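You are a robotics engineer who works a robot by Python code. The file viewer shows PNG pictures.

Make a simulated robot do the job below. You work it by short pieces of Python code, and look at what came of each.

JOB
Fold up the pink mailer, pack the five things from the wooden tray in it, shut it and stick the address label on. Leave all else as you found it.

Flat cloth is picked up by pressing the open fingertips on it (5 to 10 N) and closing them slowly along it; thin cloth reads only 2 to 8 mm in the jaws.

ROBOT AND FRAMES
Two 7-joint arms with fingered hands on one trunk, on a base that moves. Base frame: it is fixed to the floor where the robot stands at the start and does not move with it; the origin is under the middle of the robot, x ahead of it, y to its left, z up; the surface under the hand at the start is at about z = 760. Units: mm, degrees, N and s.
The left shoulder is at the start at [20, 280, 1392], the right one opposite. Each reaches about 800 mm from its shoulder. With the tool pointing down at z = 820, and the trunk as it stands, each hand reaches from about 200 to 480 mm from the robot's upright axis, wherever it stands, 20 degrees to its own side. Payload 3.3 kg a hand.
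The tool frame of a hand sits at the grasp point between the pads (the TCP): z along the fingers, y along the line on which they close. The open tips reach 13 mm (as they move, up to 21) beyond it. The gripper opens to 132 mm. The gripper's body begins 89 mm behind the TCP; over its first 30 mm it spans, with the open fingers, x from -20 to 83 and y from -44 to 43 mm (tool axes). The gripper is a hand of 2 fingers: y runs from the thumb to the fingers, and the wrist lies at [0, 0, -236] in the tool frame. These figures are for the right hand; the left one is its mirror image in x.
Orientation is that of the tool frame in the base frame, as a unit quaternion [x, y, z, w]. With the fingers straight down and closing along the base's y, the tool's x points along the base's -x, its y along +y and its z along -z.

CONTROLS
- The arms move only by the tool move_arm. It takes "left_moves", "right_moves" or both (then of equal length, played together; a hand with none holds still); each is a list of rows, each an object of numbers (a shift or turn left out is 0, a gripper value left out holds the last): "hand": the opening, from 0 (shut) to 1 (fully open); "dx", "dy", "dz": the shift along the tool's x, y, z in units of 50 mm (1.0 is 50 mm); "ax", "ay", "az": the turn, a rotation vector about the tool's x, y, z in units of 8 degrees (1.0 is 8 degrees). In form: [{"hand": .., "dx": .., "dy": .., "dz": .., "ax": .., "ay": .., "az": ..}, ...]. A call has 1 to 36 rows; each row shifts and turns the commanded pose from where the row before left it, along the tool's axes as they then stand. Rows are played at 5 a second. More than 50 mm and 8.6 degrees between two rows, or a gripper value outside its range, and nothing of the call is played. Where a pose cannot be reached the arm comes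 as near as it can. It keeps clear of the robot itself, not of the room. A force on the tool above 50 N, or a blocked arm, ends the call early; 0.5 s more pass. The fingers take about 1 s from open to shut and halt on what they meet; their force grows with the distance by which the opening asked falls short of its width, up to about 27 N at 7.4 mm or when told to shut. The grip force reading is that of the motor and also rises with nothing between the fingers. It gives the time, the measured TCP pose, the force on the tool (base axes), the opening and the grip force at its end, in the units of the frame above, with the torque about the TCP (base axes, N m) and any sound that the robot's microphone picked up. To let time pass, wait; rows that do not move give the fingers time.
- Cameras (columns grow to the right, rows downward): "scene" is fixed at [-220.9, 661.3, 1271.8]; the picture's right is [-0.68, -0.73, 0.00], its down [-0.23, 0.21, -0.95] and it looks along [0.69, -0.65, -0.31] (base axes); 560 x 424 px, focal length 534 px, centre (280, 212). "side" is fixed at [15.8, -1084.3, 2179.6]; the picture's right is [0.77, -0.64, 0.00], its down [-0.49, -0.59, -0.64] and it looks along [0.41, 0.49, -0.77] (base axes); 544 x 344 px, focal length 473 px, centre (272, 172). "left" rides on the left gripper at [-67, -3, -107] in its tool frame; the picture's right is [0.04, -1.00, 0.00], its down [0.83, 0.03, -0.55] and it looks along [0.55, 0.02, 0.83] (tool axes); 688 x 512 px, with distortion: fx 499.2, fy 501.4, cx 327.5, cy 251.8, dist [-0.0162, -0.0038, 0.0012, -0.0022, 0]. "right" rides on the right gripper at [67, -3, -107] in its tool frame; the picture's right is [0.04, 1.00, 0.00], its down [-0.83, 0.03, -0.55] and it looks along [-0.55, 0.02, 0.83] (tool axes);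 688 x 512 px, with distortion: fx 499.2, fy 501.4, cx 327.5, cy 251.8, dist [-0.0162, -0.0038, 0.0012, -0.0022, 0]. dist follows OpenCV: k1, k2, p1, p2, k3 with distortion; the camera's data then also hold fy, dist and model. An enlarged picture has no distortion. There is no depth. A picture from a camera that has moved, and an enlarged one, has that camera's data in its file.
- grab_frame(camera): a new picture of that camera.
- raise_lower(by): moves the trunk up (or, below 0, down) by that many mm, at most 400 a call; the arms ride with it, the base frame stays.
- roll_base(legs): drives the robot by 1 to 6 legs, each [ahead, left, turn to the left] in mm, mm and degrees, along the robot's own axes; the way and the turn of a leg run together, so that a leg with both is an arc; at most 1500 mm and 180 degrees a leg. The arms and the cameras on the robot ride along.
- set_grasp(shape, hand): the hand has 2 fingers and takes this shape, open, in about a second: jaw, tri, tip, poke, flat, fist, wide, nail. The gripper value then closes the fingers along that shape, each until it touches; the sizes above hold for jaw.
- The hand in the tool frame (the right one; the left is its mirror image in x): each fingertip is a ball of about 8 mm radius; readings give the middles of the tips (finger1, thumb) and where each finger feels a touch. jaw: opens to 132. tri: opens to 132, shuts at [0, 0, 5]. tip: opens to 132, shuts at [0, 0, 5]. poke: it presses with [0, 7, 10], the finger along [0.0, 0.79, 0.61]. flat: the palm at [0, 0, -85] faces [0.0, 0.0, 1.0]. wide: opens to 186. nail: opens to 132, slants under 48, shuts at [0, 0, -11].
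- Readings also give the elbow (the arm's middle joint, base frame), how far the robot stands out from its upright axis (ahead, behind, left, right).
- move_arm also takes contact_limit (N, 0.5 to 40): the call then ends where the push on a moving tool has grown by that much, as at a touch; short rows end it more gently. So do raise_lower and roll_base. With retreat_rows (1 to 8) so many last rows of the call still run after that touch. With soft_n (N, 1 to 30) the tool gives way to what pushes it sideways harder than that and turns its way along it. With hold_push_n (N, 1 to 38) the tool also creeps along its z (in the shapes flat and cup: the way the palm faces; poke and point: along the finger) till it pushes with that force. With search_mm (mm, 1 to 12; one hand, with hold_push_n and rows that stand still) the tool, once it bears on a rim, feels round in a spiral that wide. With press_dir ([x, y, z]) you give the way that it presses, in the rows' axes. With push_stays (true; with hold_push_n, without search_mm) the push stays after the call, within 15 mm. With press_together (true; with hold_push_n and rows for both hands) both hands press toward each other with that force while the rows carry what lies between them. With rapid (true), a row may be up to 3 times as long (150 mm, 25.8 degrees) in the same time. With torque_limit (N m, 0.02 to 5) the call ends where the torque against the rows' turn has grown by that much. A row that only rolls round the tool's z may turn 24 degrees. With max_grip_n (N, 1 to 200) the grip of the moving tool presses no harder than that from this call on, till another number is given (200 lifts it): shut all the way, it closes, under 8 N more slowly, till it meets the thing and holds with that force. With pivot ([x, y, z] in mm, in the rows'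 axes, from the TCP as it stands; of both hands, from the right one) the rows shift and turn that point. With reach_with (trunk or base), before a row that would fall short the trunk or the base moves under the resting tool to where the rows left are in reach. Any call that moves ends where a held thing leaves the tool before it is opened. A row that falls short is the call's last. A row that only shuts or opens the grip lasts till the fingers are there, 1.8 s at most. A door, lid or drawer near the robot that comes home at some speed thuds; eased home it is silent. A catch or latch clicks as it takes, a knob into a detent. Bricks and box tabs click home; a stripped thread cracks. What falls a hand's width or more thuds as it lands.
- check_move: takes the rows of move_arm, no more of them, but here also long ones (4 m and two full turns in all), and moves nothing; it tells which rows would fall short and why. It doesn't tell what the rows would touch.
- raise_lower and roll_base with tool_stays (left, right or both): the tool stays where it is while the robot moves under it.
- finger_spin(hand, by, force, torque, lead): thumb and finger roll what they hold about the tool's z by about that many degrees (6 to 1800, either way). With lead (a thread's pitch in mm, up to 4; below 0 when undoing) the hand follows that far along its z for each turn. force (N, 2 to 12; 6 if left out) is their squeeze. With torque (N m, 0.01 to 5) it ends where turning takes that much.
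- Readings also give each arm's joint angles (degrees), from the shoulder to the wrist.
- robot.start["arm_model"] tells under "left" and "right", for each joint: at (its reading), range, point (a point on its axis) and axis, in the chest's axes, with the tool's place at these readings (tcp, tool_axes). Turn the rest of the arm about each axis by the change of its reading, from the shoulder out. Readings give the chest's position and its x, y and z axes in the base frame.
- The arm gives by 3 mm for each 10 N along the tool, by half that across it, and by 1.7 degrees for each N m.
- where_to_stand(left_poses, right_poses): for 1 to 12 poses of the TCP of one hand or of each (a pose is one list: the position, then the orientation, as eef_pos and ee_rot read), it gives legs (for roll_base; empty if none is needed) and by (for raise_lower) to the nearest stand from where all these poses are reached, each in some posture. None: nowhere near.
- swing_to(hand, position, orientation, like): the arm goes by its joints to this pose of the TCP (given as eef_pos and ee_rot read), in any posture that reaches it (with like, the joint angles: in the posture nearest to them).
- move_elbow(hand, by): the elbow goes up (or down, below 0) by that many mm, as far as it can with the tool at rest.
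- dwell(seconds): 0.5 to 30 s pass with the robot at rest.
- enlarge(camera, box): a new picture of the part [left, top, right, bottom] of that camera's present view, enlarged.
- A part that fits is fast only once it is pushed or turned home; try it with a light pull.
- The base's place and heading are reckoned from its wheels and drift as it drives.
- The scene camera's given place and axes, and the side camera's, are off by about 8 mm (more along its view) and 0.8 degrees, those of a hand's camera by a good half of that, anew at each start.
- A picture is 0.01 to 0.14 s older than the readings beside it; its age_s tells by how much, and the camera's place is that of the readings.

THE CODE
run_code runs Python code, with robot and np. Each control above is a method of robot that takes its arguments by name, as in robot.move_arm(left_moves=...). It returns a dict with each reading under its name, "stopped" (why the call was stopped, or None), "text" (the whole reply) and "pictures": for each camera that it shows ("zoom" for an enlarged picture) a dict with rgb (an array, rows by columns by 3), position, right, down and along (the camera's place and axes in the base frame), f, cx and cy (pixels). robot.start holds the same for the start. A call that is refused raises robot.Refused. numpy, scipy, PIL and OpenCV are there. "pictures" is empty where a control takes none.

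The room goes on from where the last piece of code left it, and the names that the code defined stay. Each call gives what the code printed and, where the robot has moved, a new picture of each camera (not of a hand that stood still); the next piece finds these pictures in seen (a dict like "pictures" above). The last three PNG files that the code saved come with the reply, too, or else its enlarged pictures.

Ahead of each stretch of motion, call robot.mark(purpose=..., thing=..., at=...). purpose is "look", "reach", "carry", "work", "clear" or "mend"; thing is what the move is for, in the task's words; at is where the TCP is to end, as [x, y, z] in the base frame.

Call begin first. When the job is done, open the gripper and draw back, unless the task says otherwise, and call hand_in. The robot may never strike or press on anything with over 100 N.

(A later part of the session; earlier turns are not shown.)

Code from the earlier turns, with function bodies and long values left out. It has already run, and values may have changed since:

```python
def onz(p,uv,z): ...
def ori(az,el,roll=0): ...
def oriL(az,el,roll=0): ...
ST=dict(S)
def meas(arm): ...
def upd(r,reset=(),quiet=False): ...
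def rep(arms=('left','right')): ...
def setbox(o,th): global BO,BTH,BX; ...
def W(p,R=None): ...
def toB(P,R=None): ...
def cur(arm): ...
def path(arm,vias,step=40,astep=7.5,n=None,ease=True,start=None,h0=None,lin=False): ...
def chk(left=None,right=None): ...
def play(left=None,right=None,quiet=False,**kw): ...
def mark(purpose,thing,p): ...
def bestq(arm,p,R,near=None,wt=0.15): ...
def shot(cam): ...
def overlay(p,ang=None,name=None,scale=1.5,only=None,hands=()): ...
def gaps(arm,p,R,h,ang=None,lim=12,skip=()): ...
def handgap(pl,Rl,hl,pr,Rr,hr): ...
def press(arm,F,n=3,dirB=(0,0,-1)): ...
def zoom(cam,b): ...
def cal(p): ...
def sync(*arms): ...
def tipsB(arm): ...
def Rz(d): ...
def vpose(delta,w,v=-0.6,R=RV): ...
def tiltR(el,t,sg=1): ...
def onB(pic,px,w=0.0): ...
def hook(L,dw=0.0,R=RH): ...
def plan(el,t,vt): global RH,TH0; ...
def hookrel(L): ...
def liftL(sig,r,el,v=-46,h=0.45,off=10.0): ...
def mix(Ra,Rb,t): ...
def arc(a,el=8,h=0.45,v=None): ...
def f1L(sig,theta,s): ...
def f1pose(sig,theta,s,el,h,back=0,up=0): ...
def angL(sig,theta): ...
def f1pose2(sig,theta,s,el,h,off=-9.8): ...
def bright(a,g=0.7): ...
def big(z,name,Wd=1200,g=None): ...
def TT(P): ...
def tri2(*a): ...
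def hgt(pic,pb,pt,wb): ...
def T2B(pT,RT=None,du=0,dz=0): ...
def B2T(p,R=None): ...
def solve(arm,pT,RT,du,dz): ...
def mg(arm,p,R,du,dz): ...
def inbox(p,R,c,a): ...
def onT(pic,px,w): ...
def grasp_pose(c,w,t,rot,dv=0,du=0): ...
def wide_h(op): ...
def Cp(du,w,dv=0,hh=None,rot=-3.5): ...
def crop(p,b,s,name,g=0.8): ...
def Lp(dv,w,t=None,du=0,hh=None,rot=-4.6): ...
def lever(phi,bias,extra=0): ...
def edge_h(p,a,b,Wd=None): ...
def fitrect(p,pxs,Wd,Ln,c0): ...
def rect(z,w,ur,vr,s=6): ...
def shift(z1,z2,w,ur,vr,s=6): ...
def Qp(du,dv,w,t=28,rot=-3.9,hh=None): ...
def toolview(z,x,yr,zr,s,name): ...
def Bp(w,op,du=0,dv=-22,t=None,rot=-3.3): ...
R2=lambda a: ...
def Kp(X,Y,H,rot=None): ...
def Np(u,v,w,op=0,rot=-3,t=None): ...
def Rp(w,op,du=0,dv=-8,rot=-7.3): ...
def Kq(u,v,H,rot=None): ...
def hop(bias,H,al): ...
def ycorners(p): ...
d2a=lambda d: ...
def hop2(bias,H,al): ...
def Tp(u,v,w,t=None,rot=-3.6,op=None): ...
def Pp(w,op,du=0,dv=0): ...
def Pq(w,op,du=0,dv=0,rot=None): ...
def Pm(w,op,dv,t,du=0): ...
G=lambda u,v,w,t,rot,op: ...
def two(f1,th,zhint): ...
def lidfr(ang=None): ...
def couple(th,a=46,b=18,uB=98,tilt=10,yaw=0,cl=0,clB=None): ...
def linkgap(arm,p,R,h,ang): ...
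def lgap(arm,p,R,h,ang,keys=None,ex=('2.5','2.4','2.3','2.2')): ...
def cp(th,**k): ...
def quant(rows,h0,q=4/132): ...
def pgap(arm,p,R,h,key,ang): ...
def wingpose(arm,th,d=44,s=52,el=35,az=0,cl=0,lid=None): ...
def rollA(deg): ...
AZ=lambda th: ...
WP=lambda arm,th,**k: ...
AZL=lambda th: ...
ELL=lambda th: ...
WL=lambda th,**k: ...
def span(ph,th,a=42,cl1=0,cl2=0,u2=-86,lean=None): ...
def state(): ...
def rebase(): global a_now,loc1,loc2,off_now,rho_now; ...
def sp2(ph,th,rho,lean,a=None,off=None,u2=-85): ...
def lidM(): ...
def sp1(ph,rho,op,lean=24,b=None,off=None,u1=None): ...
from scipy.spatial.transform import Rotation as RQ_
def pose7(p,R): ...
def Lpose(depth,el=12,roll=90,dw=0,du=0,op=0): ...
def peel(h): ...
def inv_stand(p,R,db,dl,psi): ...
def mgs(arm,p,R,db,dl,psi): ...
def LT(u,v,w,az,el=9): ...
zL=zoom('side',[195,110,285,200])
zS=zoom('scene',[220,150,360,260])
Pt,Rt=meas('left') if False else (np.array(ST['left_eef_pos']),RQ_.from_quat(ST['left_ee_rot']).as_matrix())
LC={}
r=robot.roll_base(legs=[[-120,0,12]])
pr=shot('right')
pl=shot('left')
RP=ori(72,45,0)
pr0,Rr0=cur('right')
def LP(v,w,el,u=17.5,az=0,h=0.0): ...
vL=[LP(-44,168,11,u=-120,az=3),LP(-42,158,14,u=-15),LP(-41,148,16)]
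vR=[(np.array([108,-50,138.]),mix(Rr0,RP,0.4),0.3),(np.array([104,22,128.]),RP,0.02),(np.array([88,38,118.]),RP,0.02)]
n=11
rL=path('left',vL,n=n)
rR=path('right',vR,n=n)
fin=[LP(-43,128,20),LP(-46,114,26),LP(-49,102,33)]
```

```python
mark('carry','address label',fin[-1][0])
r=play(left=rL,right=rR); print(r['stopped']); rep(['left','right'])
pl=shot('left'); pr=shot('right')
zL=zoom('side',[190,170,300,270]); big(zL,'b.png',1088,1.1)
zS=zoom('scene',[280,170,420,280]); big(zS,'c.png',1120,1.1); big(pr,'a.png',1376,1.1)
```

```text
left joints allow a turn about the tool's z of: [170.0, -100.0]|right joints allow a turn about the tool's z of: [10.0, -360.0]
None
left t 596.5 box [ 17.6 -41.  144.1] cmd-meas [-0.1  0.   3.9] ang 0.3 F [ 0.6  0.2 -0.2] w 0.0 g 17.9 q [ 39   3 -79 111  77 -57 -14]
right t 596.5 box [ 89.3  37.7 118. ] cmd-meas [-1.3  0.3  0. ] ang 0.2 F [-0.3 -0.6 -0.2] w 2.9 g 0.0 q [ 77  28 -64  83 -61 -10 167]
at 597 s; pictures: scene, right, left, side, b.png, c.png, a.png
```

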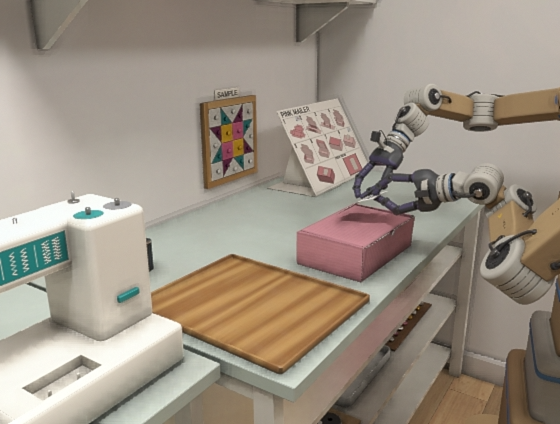

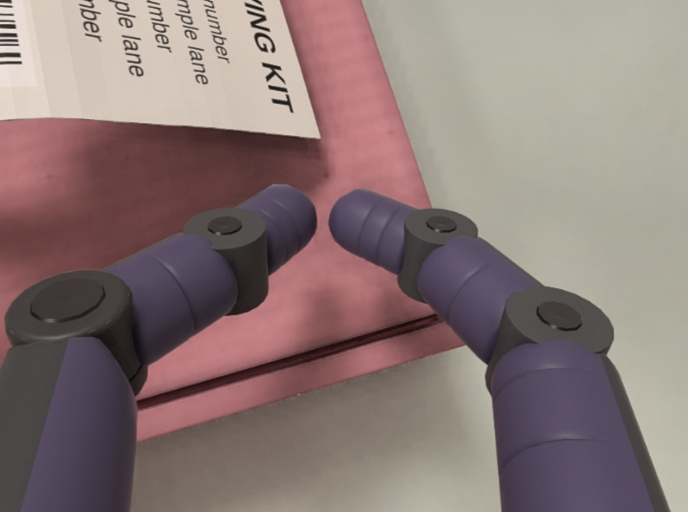

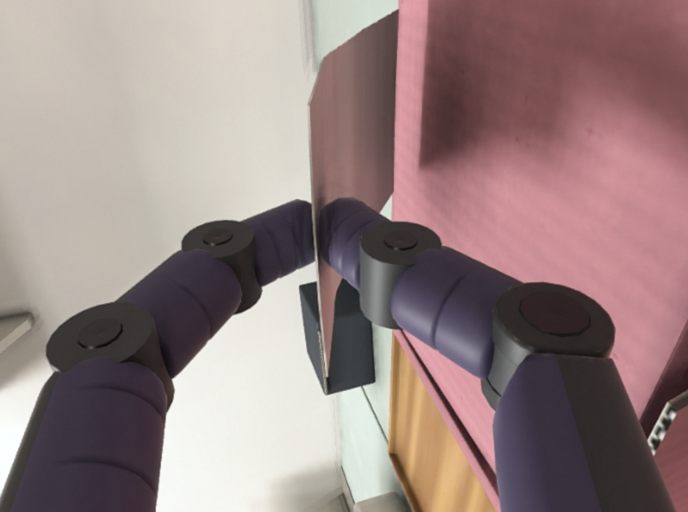

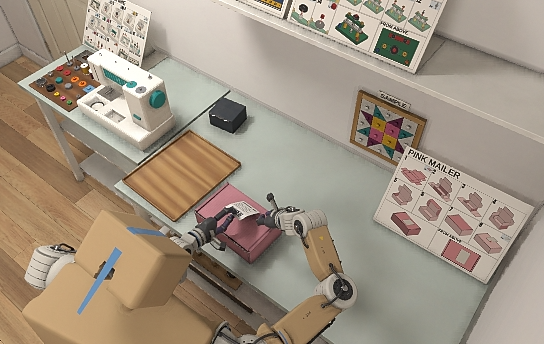

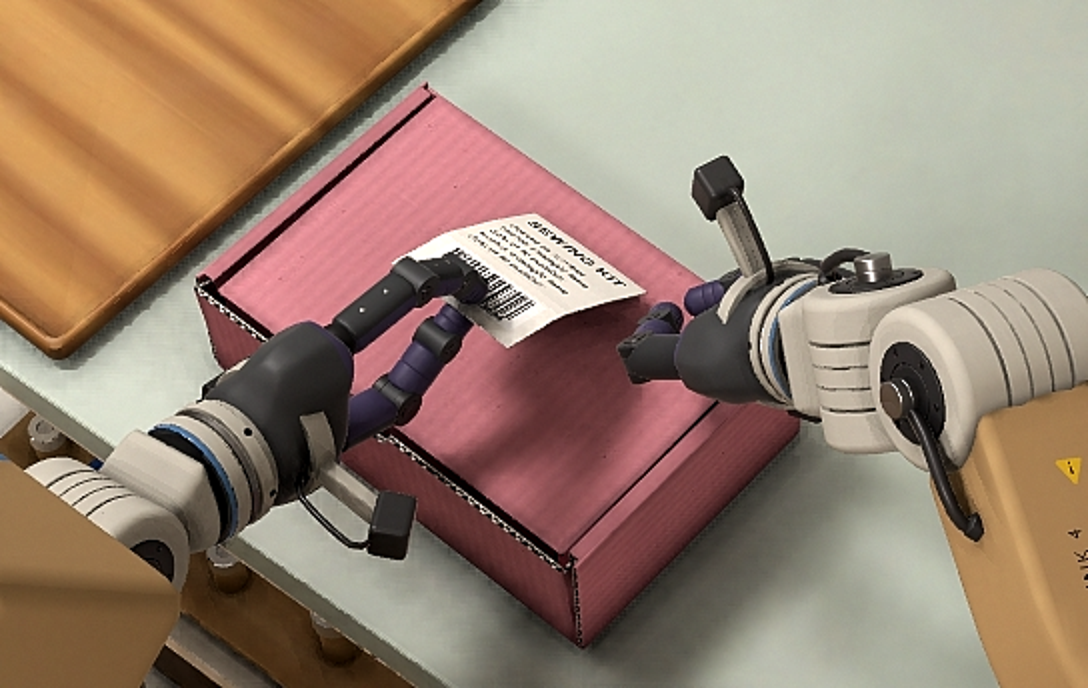

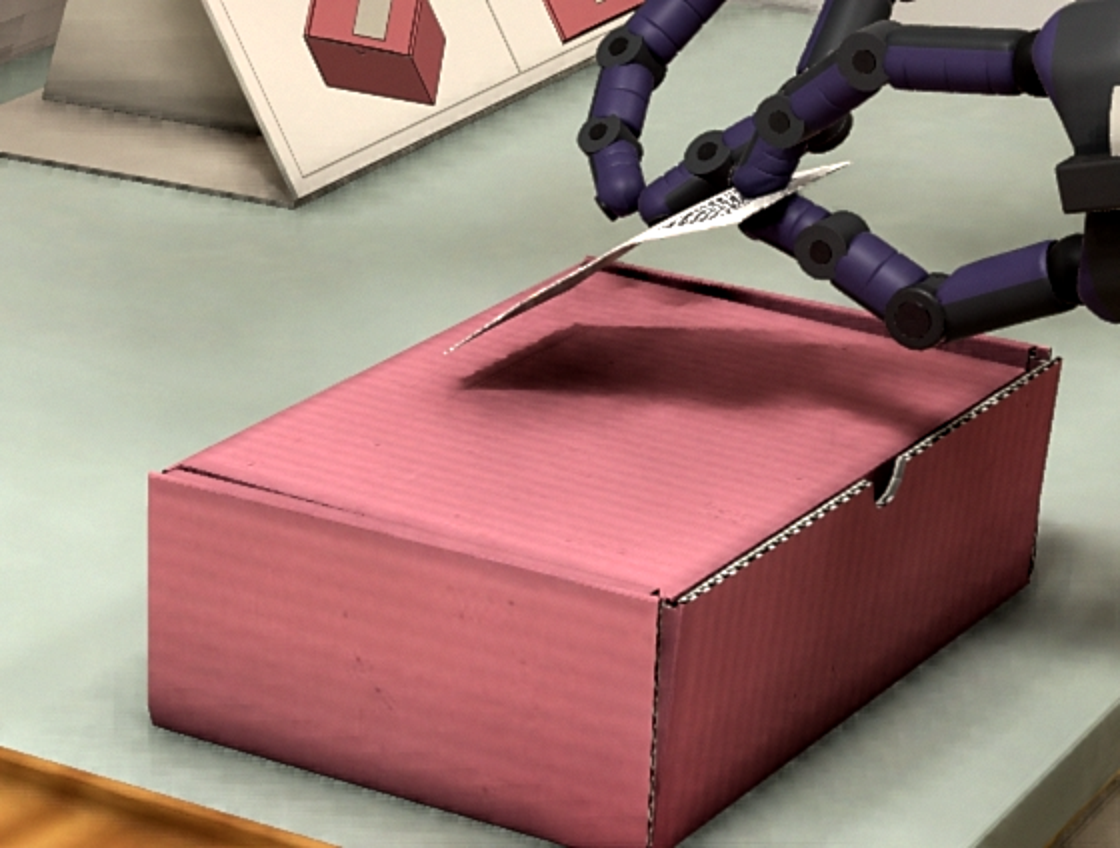

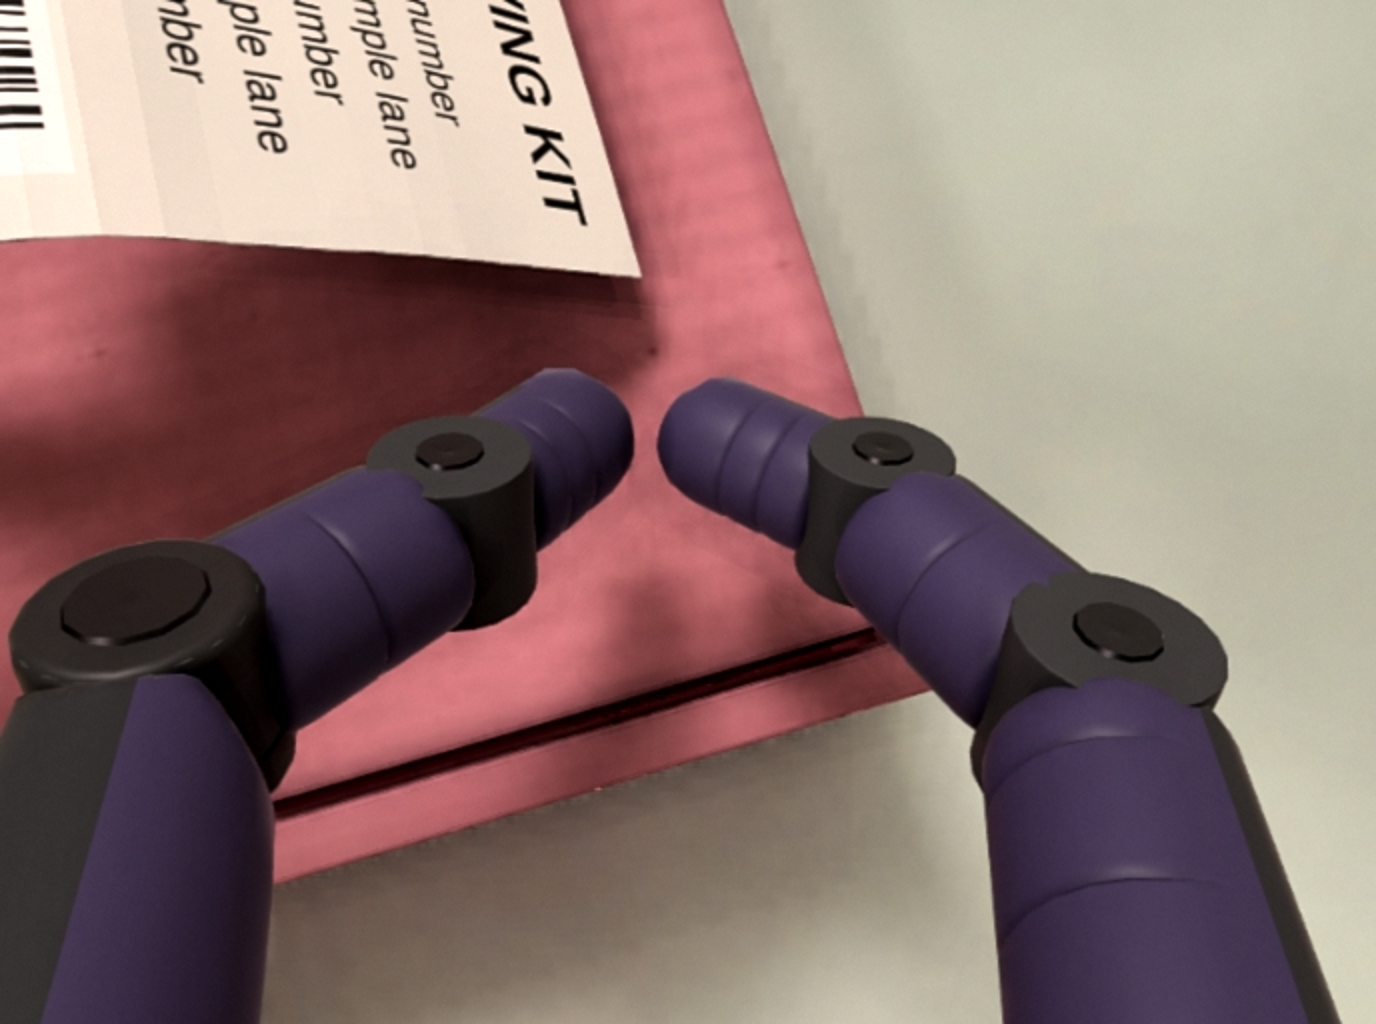

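```python
def tB(*obs):
    o=tri2(*[(cal(a),(b[0]/2,b[1]/2)) for a,b in obs]); return (BX.T@(o[0]-BO)).round(1),o[1]
def oB(pic,px,w): return (BX.T@(onz(cal(pic),(px[0]/2,px[1]/2),762.6+w)-BO)).round(1)
print('label farL',tB((zL,(534,214)),(zS,(444,354))))
print('label nearR',tB((zL,(507,348)),(zS,(851,162))))
fl_=tB((zL,(534,214)),(zS,(444,354)))[0]; nr_=tB((zL,(507,348)),(zS,(851,162)))[0]
print('farR',oB(zL,(647,293),fl_[2]),'nearL',oB(zL,(392,264),nr_[2]))
print('box: lid BL',tB((zL,(431,92)),(zS,(176,467))),'wall FL',tB((zL,(203,274)),(zS,(658,594))),'wall FR',tB((zL,(574,557)),(zS,(1034,348))))
print('lid FL',oB(zL,(212,284),73),'lid FR',oB(zL,(563,551),73))
print('right cam: label farR',oB(pr,(640,277),fl_[2]),'lid back edge',oB(pr,(725,0),78.4),oB(pr,(863,416),78.4),'wall outer',oB(pr,(275,883),78.7),oB(pr,(925,692),78.7))
print(toB(ST['left_elbow']))
```

```text
label farL (array([-21.1,  49.7,  90.5]), [0.3, 0.3])
label nearR (array([ 53.3, -46.7, 149.6]), [0.5, 0.5])
farR [55.  49.2 90.5] nearL [-21.5 -46.8 149.6]
box: lid BL (array([-122.9,   80.1,   78.3]), [0.1, 0.1]) wall FL (array([-130. ,  -79.8,   78.7]), [0.6, 0.6]) wall FR (array([122. , -81.2,  78.3]), [0.1, 0.1])
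lid FL [-125.8  -78.2   73. ] lid FR [113.6 -80.   73. ]
right cam: label farR [53.6 49.2 90.5] lid back edge [ 0.3 81.1 78.4] [82.2 79.7 78.4] wall outer [126.4 -28.7  78.7] [127.6  74.5  78.7]
[-149.91395516 -385.9243579   116.2       ]
at 597 s; pictures: none, as the robot has not moved
```

```python
sync('left'); p0,R0=cur('left'); print(p0)
def LQ(e,h1,u=17.6):
    wl=77.6; v=57-np.sqrt(76.2**2-h1**2)-31.3*np.cos(np.radians(e-2)); w=wl+h1+31.3*np.sin(np.radians(e-2))
    return LP(v,w,e,u=u)
ks=[(16,46),(19,40),(22,33),(25,26),(29,19),(33,13),(36,9)]
rows=[LP(-36,138,16,u=17.6)]+[LQ(*k) for k in ks]
for r_ in rows: print(r_[0].round(1),gaps('left',*r_,lim=15))
chk(left=rows)
mark('carry','address label',rows[-1][0])
r=play(left=rows,contact_limit=5); print(r['stopped'],r.get('heard')); rep(['left','right'])
pl=shot('left'); pr=shot('right')
zL=zoom('side',[190,170,300,270]); big(zL,'b.png',1088,1.1)
zS=zoom('scene',[280,170,420,280]); big(zS,'c.png',1120,1.1); big(pr,'a.png',1376,1.1)
```

```text
[ 17.60919927 -41.04917363 144.1       ]
[ 17.6 -36.  138. ] {}
[ 17.6 -34.1 131.2] {'front': (13.0, 't0.5')}
[ 17.6 -37.8 126.8] {'front': (11.3, 't0.5')}
[ 17.6 -41.1 121.3] {'front': (9.8, 't0.5'), 'lid': (14.3, 't1.2'), 'tuck': (14.3, 't1.2')}
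[ 17.6 -43.4 115.8] {'front': (7.9, 't1.1'), 'lid': (11.8, 't1.3'), 'tuck': (11.8, 't1.3')}
[ 17.6 -44.7 110.8] {'front': (6.5, 't1.2'), 'lid': (9.5, 't1.3'), 'tuck': (9.5, 't1.3')}
[ 17.6 -44.9 106.7] {'front': (5.5, 't1.2'), 'lid': (7.9, 't1.4'), 'tuck': (8.0, 't1.4')}
[ 17.6 -44.6 104.1] {'front': (5.2, 't1.2'), 'lid': (6.6, 't1.5'), 'tuck': (7.0, 't1.4')}
left_moves 8 every row is in reach
left fingertips at the last pose, as now bent (base frame): [[479.0, -310.0, 872.0], [472.0, -311.0, 863.0]]
left joints allow a turn about the tool's z of: [290.0, -180.0]
None None
left t 599.5 box [ 15.7 -44.6 105.9] cmd-meas [ 1.9  0.  -1.8] ang 0.2 F [ 0.2  2.2 -0.7] w 0.0 g 18.0 q [ 51   2 -82 105  83 -87 -12]
right t 599.5 box [ 89.1  38.1 117.8] cmd-meas [-1.1 -0.1  0.2] ang 0.2 F [0.4 0.  0.3] w 2.9 g 0.0 q [ 77  28 -64  83 -61 -10 167]
at 600 s; pictures: scene, left, side, b.png, c.png, a.png
```

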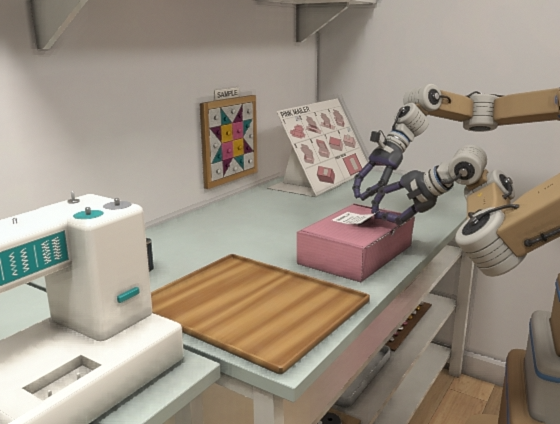

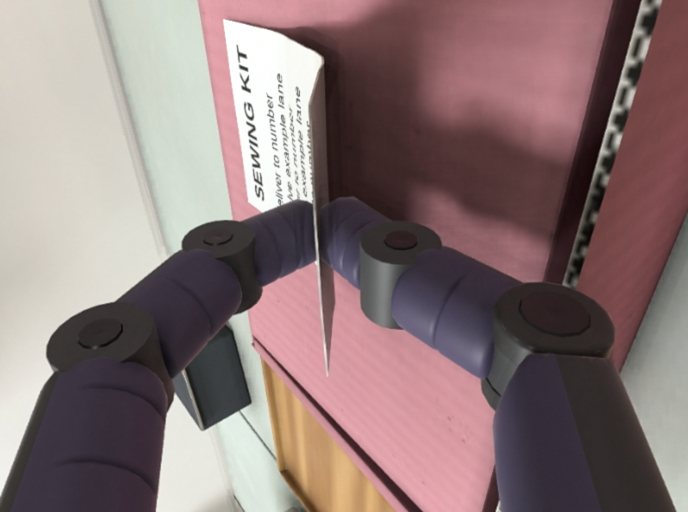

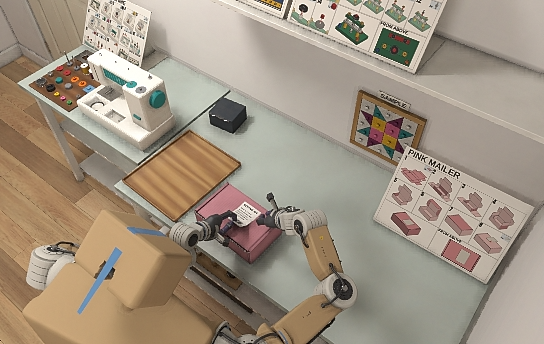

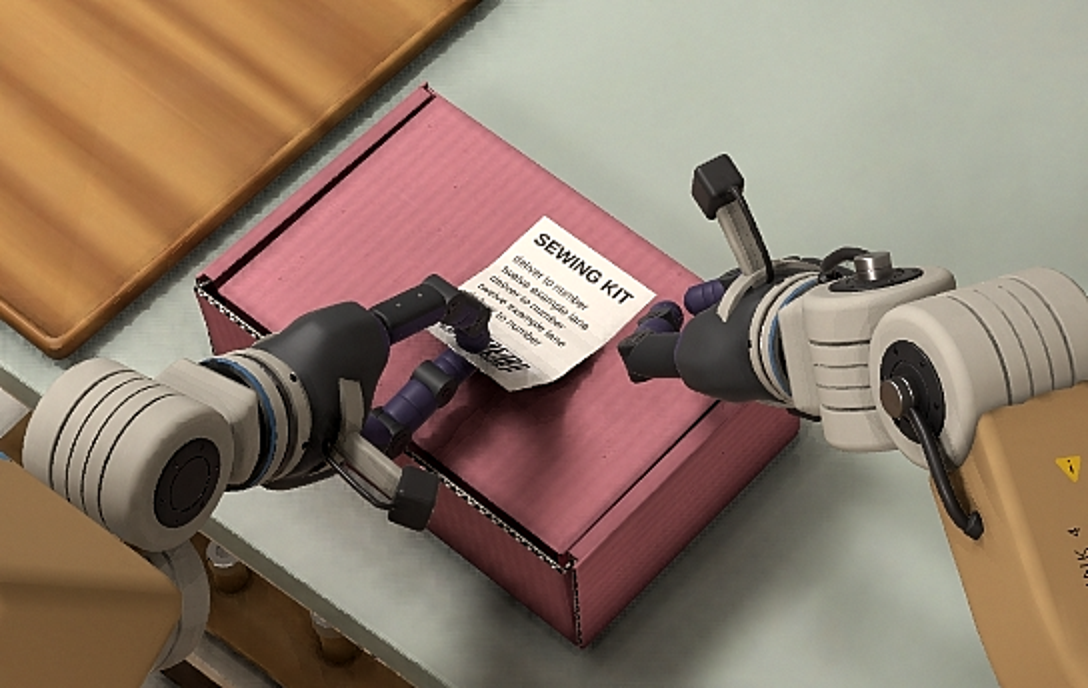

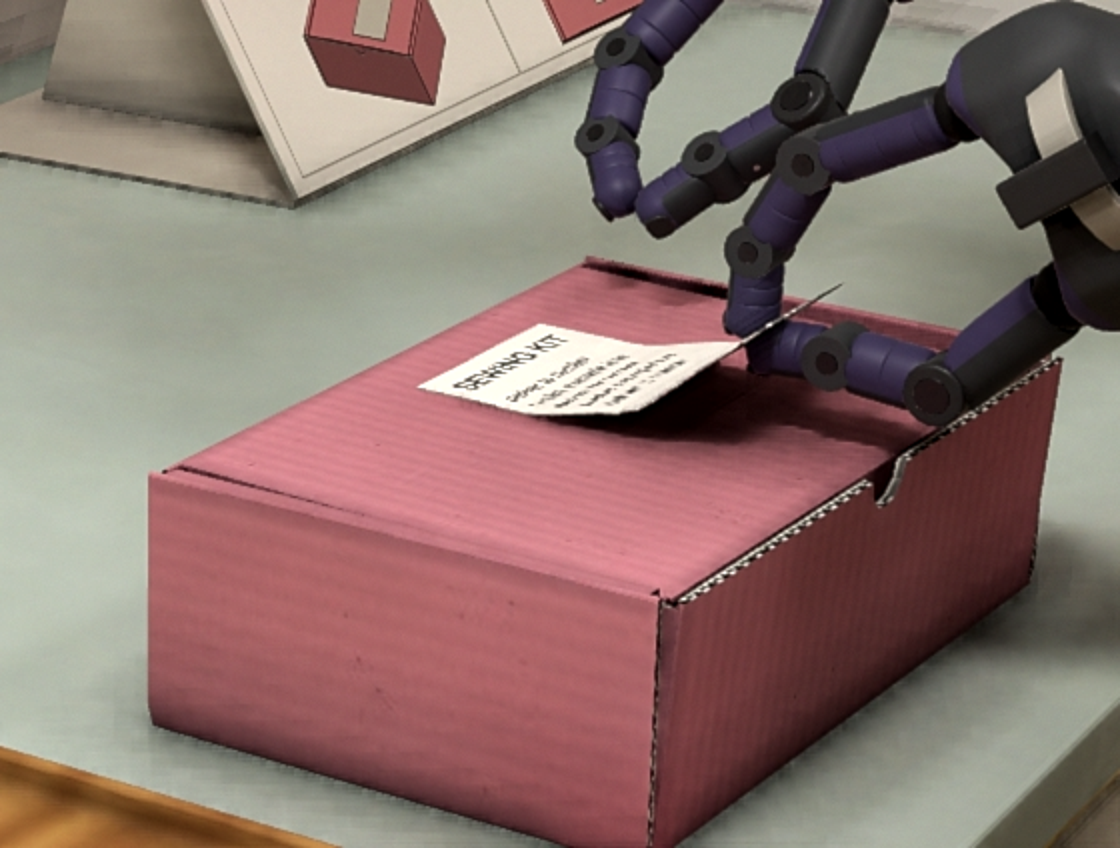

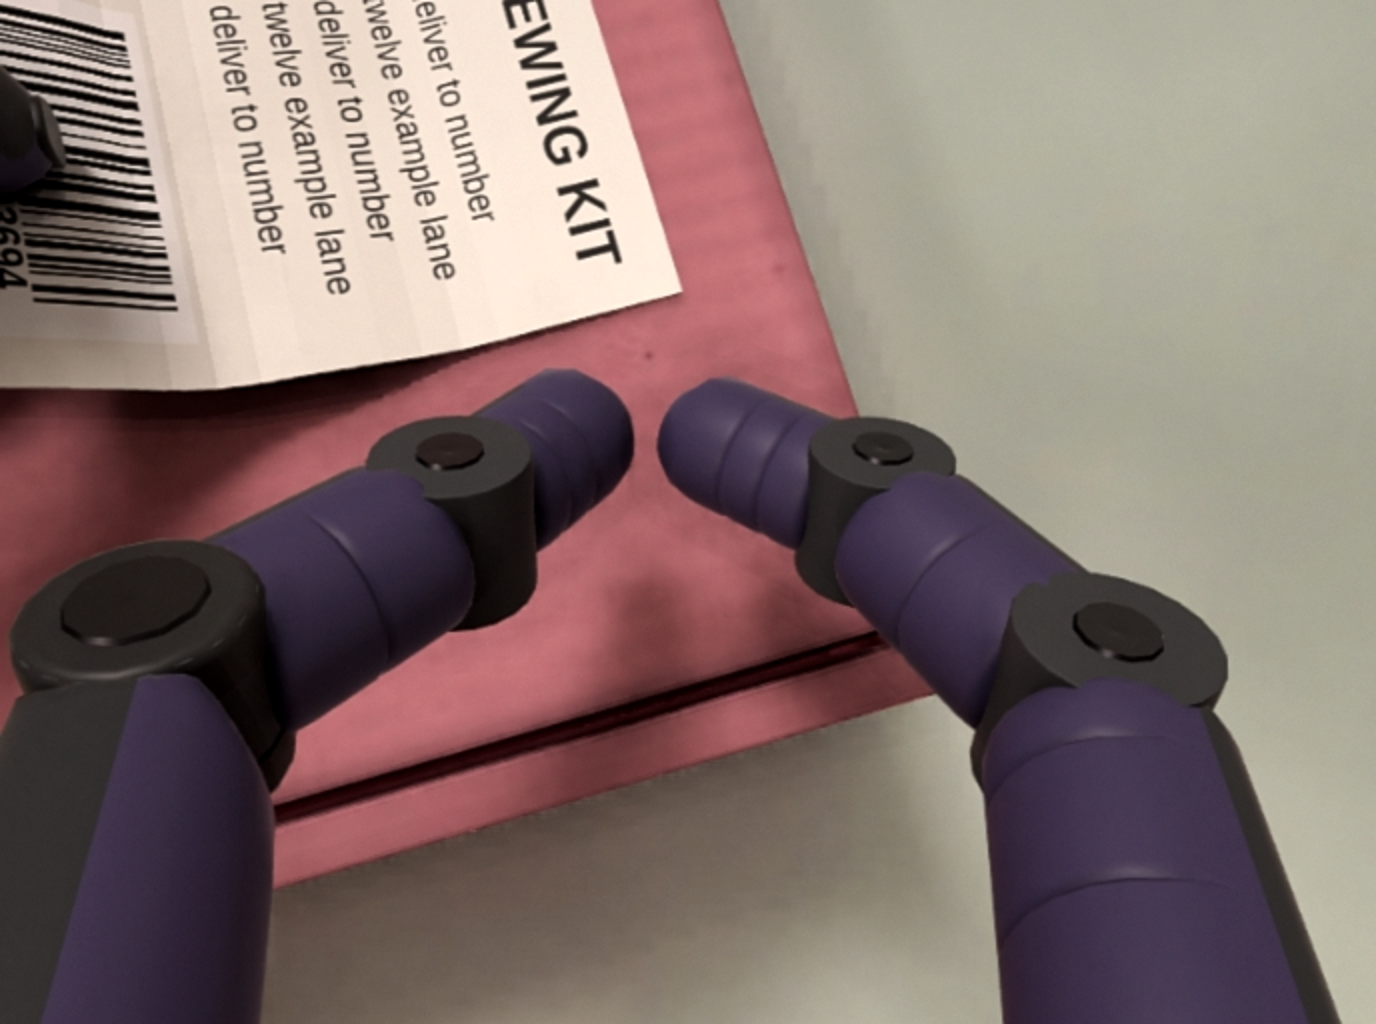

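```python
print('farL',oB(zL,(544,216),77.6),'farR',oB(zL,(656,294),77.6),'rightcam farR',oB(pr,(682,292),77.6),'j2R',oB(pr,(470,349),76.6))
sync('right')
def RPp(u,v,w,h=0.0): return (np.array([u,v,w])-4.5*RP[:,2],RP,h)
rows=path('right',[RPp(50,39,108),RPp(20,38,98),RPp(16,38,91)],step=20)
print([handgap(*cur('left'),0,*r_)[0] for r_ in rows+[RPp(16,38,85)]])
mark('work','address label',RPp(16,38,85)[0])
r=play(right=rows)
r=play(right=[RPp(16,38,87),RPp(16,38,82)],contact_limit=4); print(r['stopped'],r.get('heard')); rep(['right'])
r=press('right',10,4); print(r.get('heard')); rep(['left','right']); print(tipsB('right'))
zL=zoom('side',[190,170,300,270]); big(zL,'b.png',1088,1.1)
```

```text
farL [-23.1  58.4  77.6] farR [52.7 58.3 77.6] rightcam farR [52.5 57.4 77.6] j2R [52.1 20.  76.6]
[62.2, 49.5, 36.3, 23.0, 13.9, 11.2, 10.3]
right joints allow a turn about the tool's z of: [60.0, -360.0]
STOPPED: stopped in row 2 (right hand): the force on the tool changed by as much as was asked; the commanded pose now lies on the row's line, as far along as the tool got
right joints allow a turn about the tool's z of: [60.0, -360.0]|stopped in row 2 (right hand): the force on the tool changed by as much as was asked; the commanded pose now lies on the row's line, as far along as the tool got
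stopped in row 2 (right hand): the force on the tool changed by as much as was asked; the commanded pose now lies on the row's line, as far along as the tool got None
right t 602.4 box [15.4 37.3 90.3] cmd-meas [0. 0. 0.] ang 0.0 F [0.1 1.  1.4] w 0.0 g 26.9 q [ 75  14 -65  69 -56 -15 161]
right joints allow a turn about the tool's z of: [60.0, -360.0]
None
left t 603.3 box [ 16.3 -44.3 106.6] cmd-meas [ 1.3 -0.4 -2.5] ang 0.2 F [ 0.2  1.6 -0.5] w 0.0 g 17.7 q [ 52   3 -82 105  81 -88  -9]
right t 603.3 box [15.4 37.  90.1] cmd-meas [0. 0. 0.] ang 0.0 F [ 1.3 -0.3 10.1] w 0.0 g 27.1 q [ 75  14 -65  69 -56 -15 161]
[array([13.9, 44.5, 86.4]), array([11. , 34.2, 87.8])]
at 603 s; pictures: scene, right, side, b.png
```

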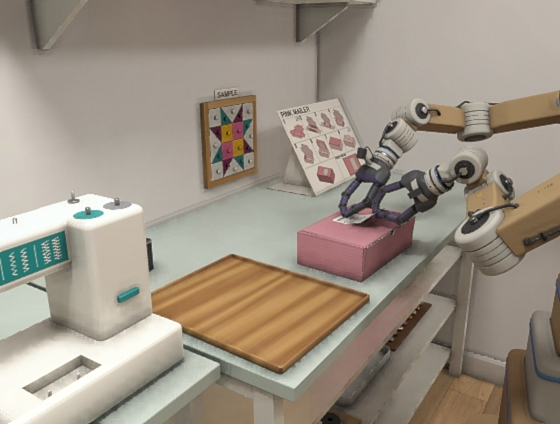

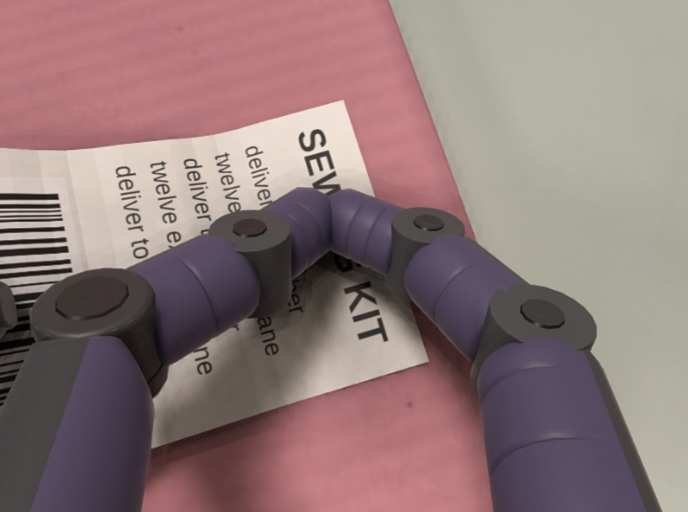

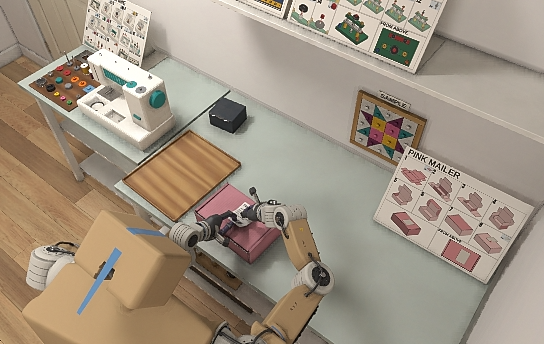

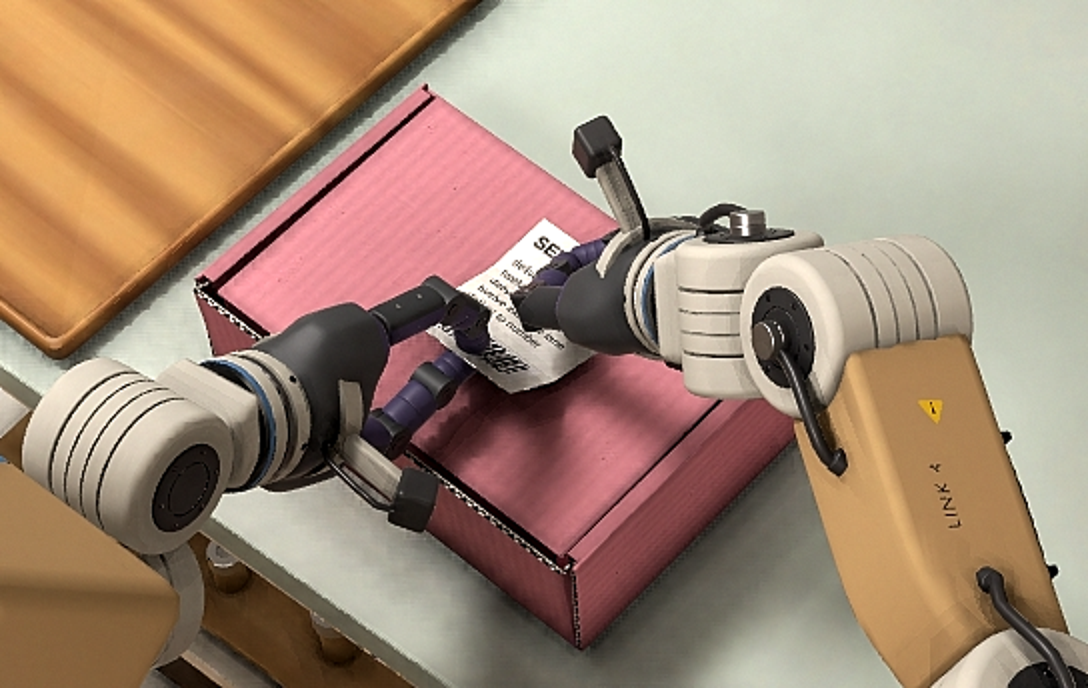

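```python
p0,R0=cur('left'); z_=R0[:,2]; hO=10/132
mark('clear','address label',p0-70*z_+[-70,0,10])
r=play(left=[(p0+[0,0,1.5],R0,hO)])
rows=[(p0+[0,0,1.5]-d_*z_+[0,0,-k_],R0,hO) for d_,k_ in ((7,1),(16,2),(28,2))]
rows+=path('left',[(p0-50*z_+[-20,0,4],R0,40/132),(np.array([-90,-100,160.]),oriL(-8,28,90),70/132)],start=rows[-1][:2],h0=hO,step=28)
for r_ in rows: print(r_[0].round(0),round(r_[2]*132),gaps('left',*r_,lim=15))
chk(left=rows)
r=play(left=rows[:4]); print(r['stopped'],r.get('heard')); rep(['left','right']); rest=rows[4:]
zL=zoom('side',[190,170,300,270]); big(zL,'b.png',1088,1.1)
zS=zoom('scene',[300,190,400,260]); big(zS,'c.png',1120,1.1)
```

```text
left joints allow a turn about the tool's z of: [280.0, -180.0]
[ 18. -50. 109.] 10 {'front': (7.1, 't1.4'), 'lid': (8.5, 't1.5'), 'tuck': (8.5, 't1.5')}
[ 18. -58. 113.] 10 {'front': (10.9, 't1.5'), 'lid': (13.4, 't2.1'), 'tuck': (13.4, 't2.1')}
[ 18. -67. 120.] 10 {}
[  9. -77. 129.] 24 {}
[ -8. -87. 140.] 42 {}
[-28. -93. 148.] 50 {}
[-51. -97. 155.] 58 {}
[ -77. -100.  159.] 66 {}
[ -90. -100.  160.] 70 {}
left_moves 9 every row is in reach
left fingertips at the last pose, as now bent (base frame): [[407.0, -215.0, 932.0], [396.0, -216.0, 914.0]]
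left joints allow a turn about the tool's z of: [220.0, -150.0]
None None
left t 605.5 box [  7.7 -75.9 131.9] cmd-meas [ 1.5 -1.  -2.8] ang 0.2 F [-0.2 -0.3 -1. ] w 27.2 g 0.0 q [ 69  12 -99 119  72 -99  20]
right t 605.5 box [15.9 36.5 90.6] cmd-meas [-0.5  0.5 -0.5] ang 0.1 F [0.5 0.7 9.5] w 0.0 g 26.9 q [ 75  14 -65  69 -55 -15 161]
at 606 s; pictures: scene, left, side, b.png, c.png
```

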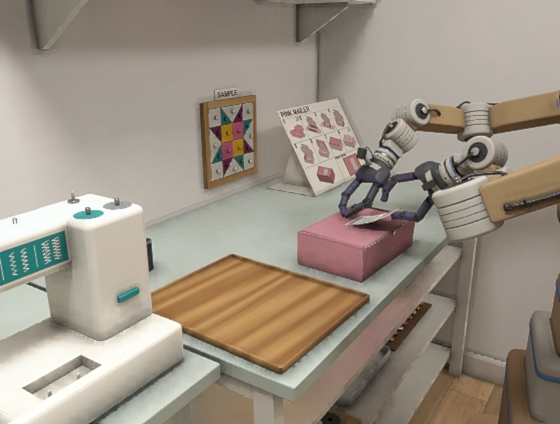

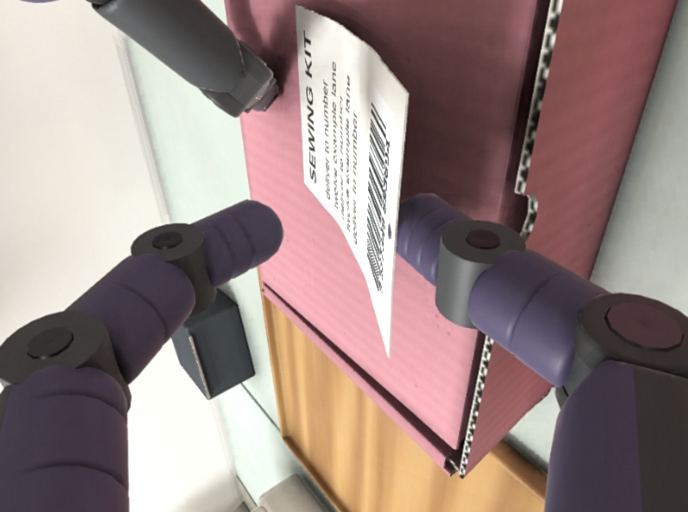

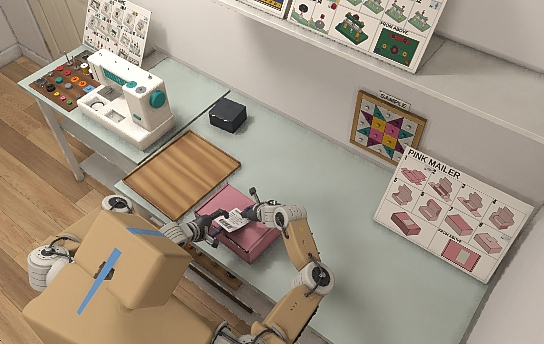

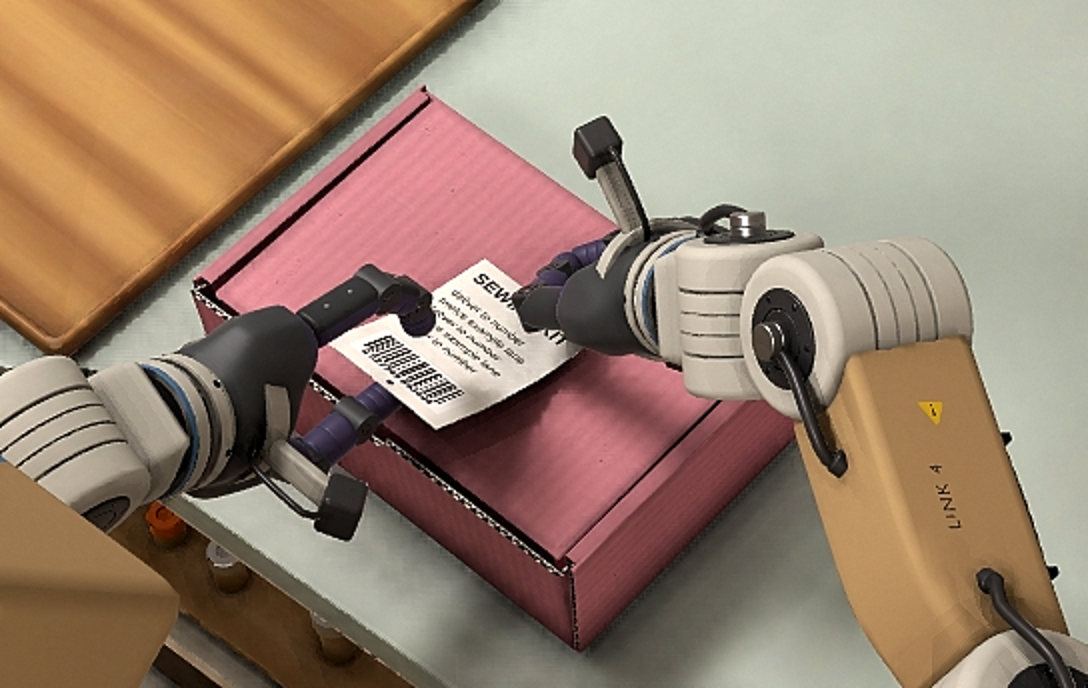

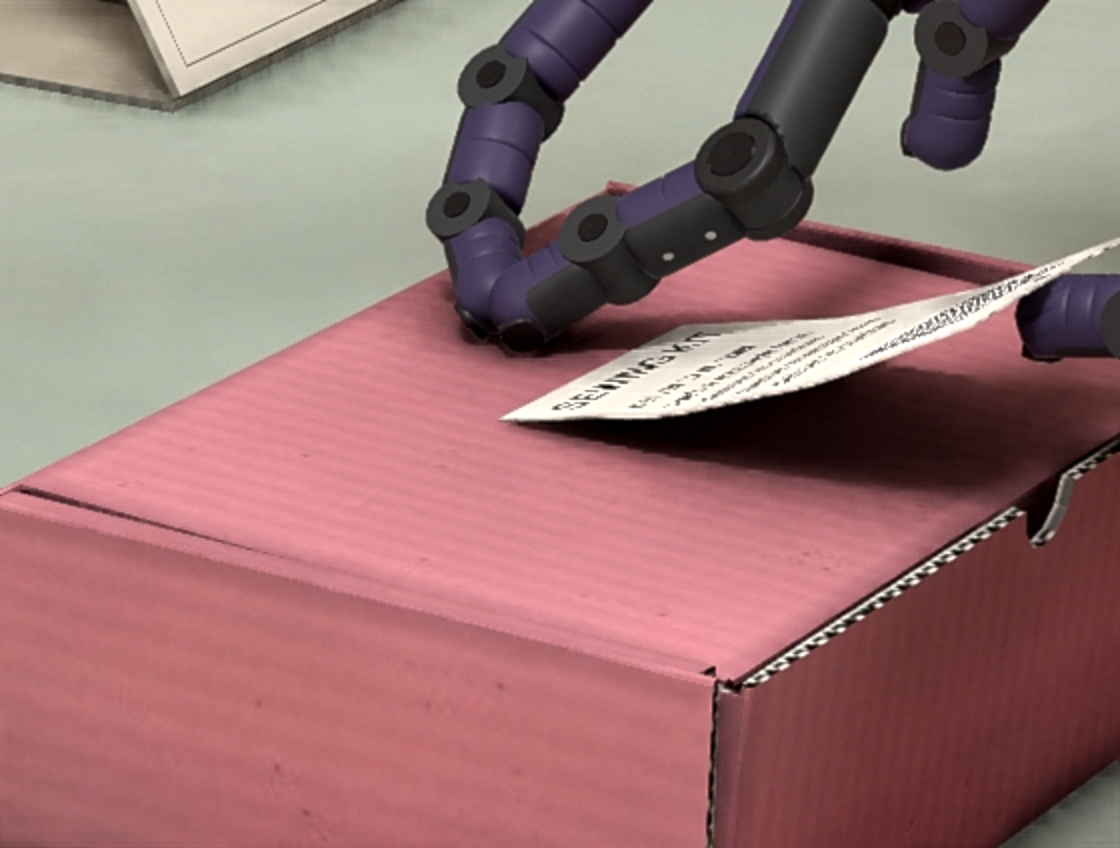

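```python
pl=shot('left'); pr=shot('right')
z1=zoom('left',[330,150,520,300]); big(z1,'a.png',1100,1.0)
z2=zoom('scene',[365,195,415,235]); big(z2,'b.png',1100,1.2)
big(pr,'c.png',1032)
print('farL',oB(zL,(487,259),77),'nearR',tB((zL,(436,430)),(pl,(408*2,93*2))),'nearL',tB((zL,(327,342)),(pl,(389*2,356*2))),'farR',tB((pl,(296*2,6*2)),(zS,(680,328))))
print(tipsB('left'),ST['text'])
```

```text
farL [-27.5  20.2  77. ] nearR (array([ 42.1, -87.2, 115.4]), [0.1, 0.1]) nearL (array([-32.1, -85.6, 117.2]), [0.6, 0.6]) farR (array([45.7, 16.1, 76.3]), [1.1, 1.1])
[array([  7.8, -60.3, 144.9]), array([  7.8, -86. , 111.3])] time: 605.5
left_eef_pos: [439.0, -308.6, 894.5]
left_ee_rot: [0.567, 0.688, 0.349, 0.289]
left_contact_force: [-0.3, 0.1, -1.0]
left_moment: [0.0, -0.01, -0.01]
left_width: 27.2
left_grasp_force: 0.0
left_shape: jaw
left_fingertips: [[-0.1, 19.7, 4.9], [-0.1, -22.6, 4.0]]
left_touch: [-, [-0.3, -16.1, 2.9]]
left_joint angles: [69.1, 11.7, -99.4, 118.9, 72.2, -99.0, 20.4]
left_elbow: [162.1, -132.0, 990.3]
right_eef_pos: [550.9, -295.0, 853.2]
right_ee_rot: [0.69, 0.611, 0.291, -0.256]
right_contact_force: [0.8, -0.4, 9.5]
right_still pressing with: 10
right_moment: [0.05, -0.07, -0.01]
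right_width: 0.0
right_grasp_force: 26.9
right_shape: jaw
right_fingertips: [[0.0, 6.6, 5.3], [0.7, -4.1, 4.0]]
right_joint angles: [74.9, 14.5, -64.8, 69.4, -55.3, -14.6, 160.7]
right_elbow: [459.1, -701.4, 1035.2]
left joints allow a turn about the tool's z of: [220.0, -150.0]
trunk travel left (down, up): [-396.0, 365.0]
robot x, y, heading: [37.3, -546.0, 26.6]
stands out: [603.0, 303.0, 374.0, 404.0]
chest position: [51.2, -539.0, 1114.4]
chest axes: [[0.894, 0.4443, -0.0576], [-0.445, 0.8955, 0.0004], [0.0518, 0.0253, 0.9983]]
at 606 s; pictures: a.png, b.png, c.png
```

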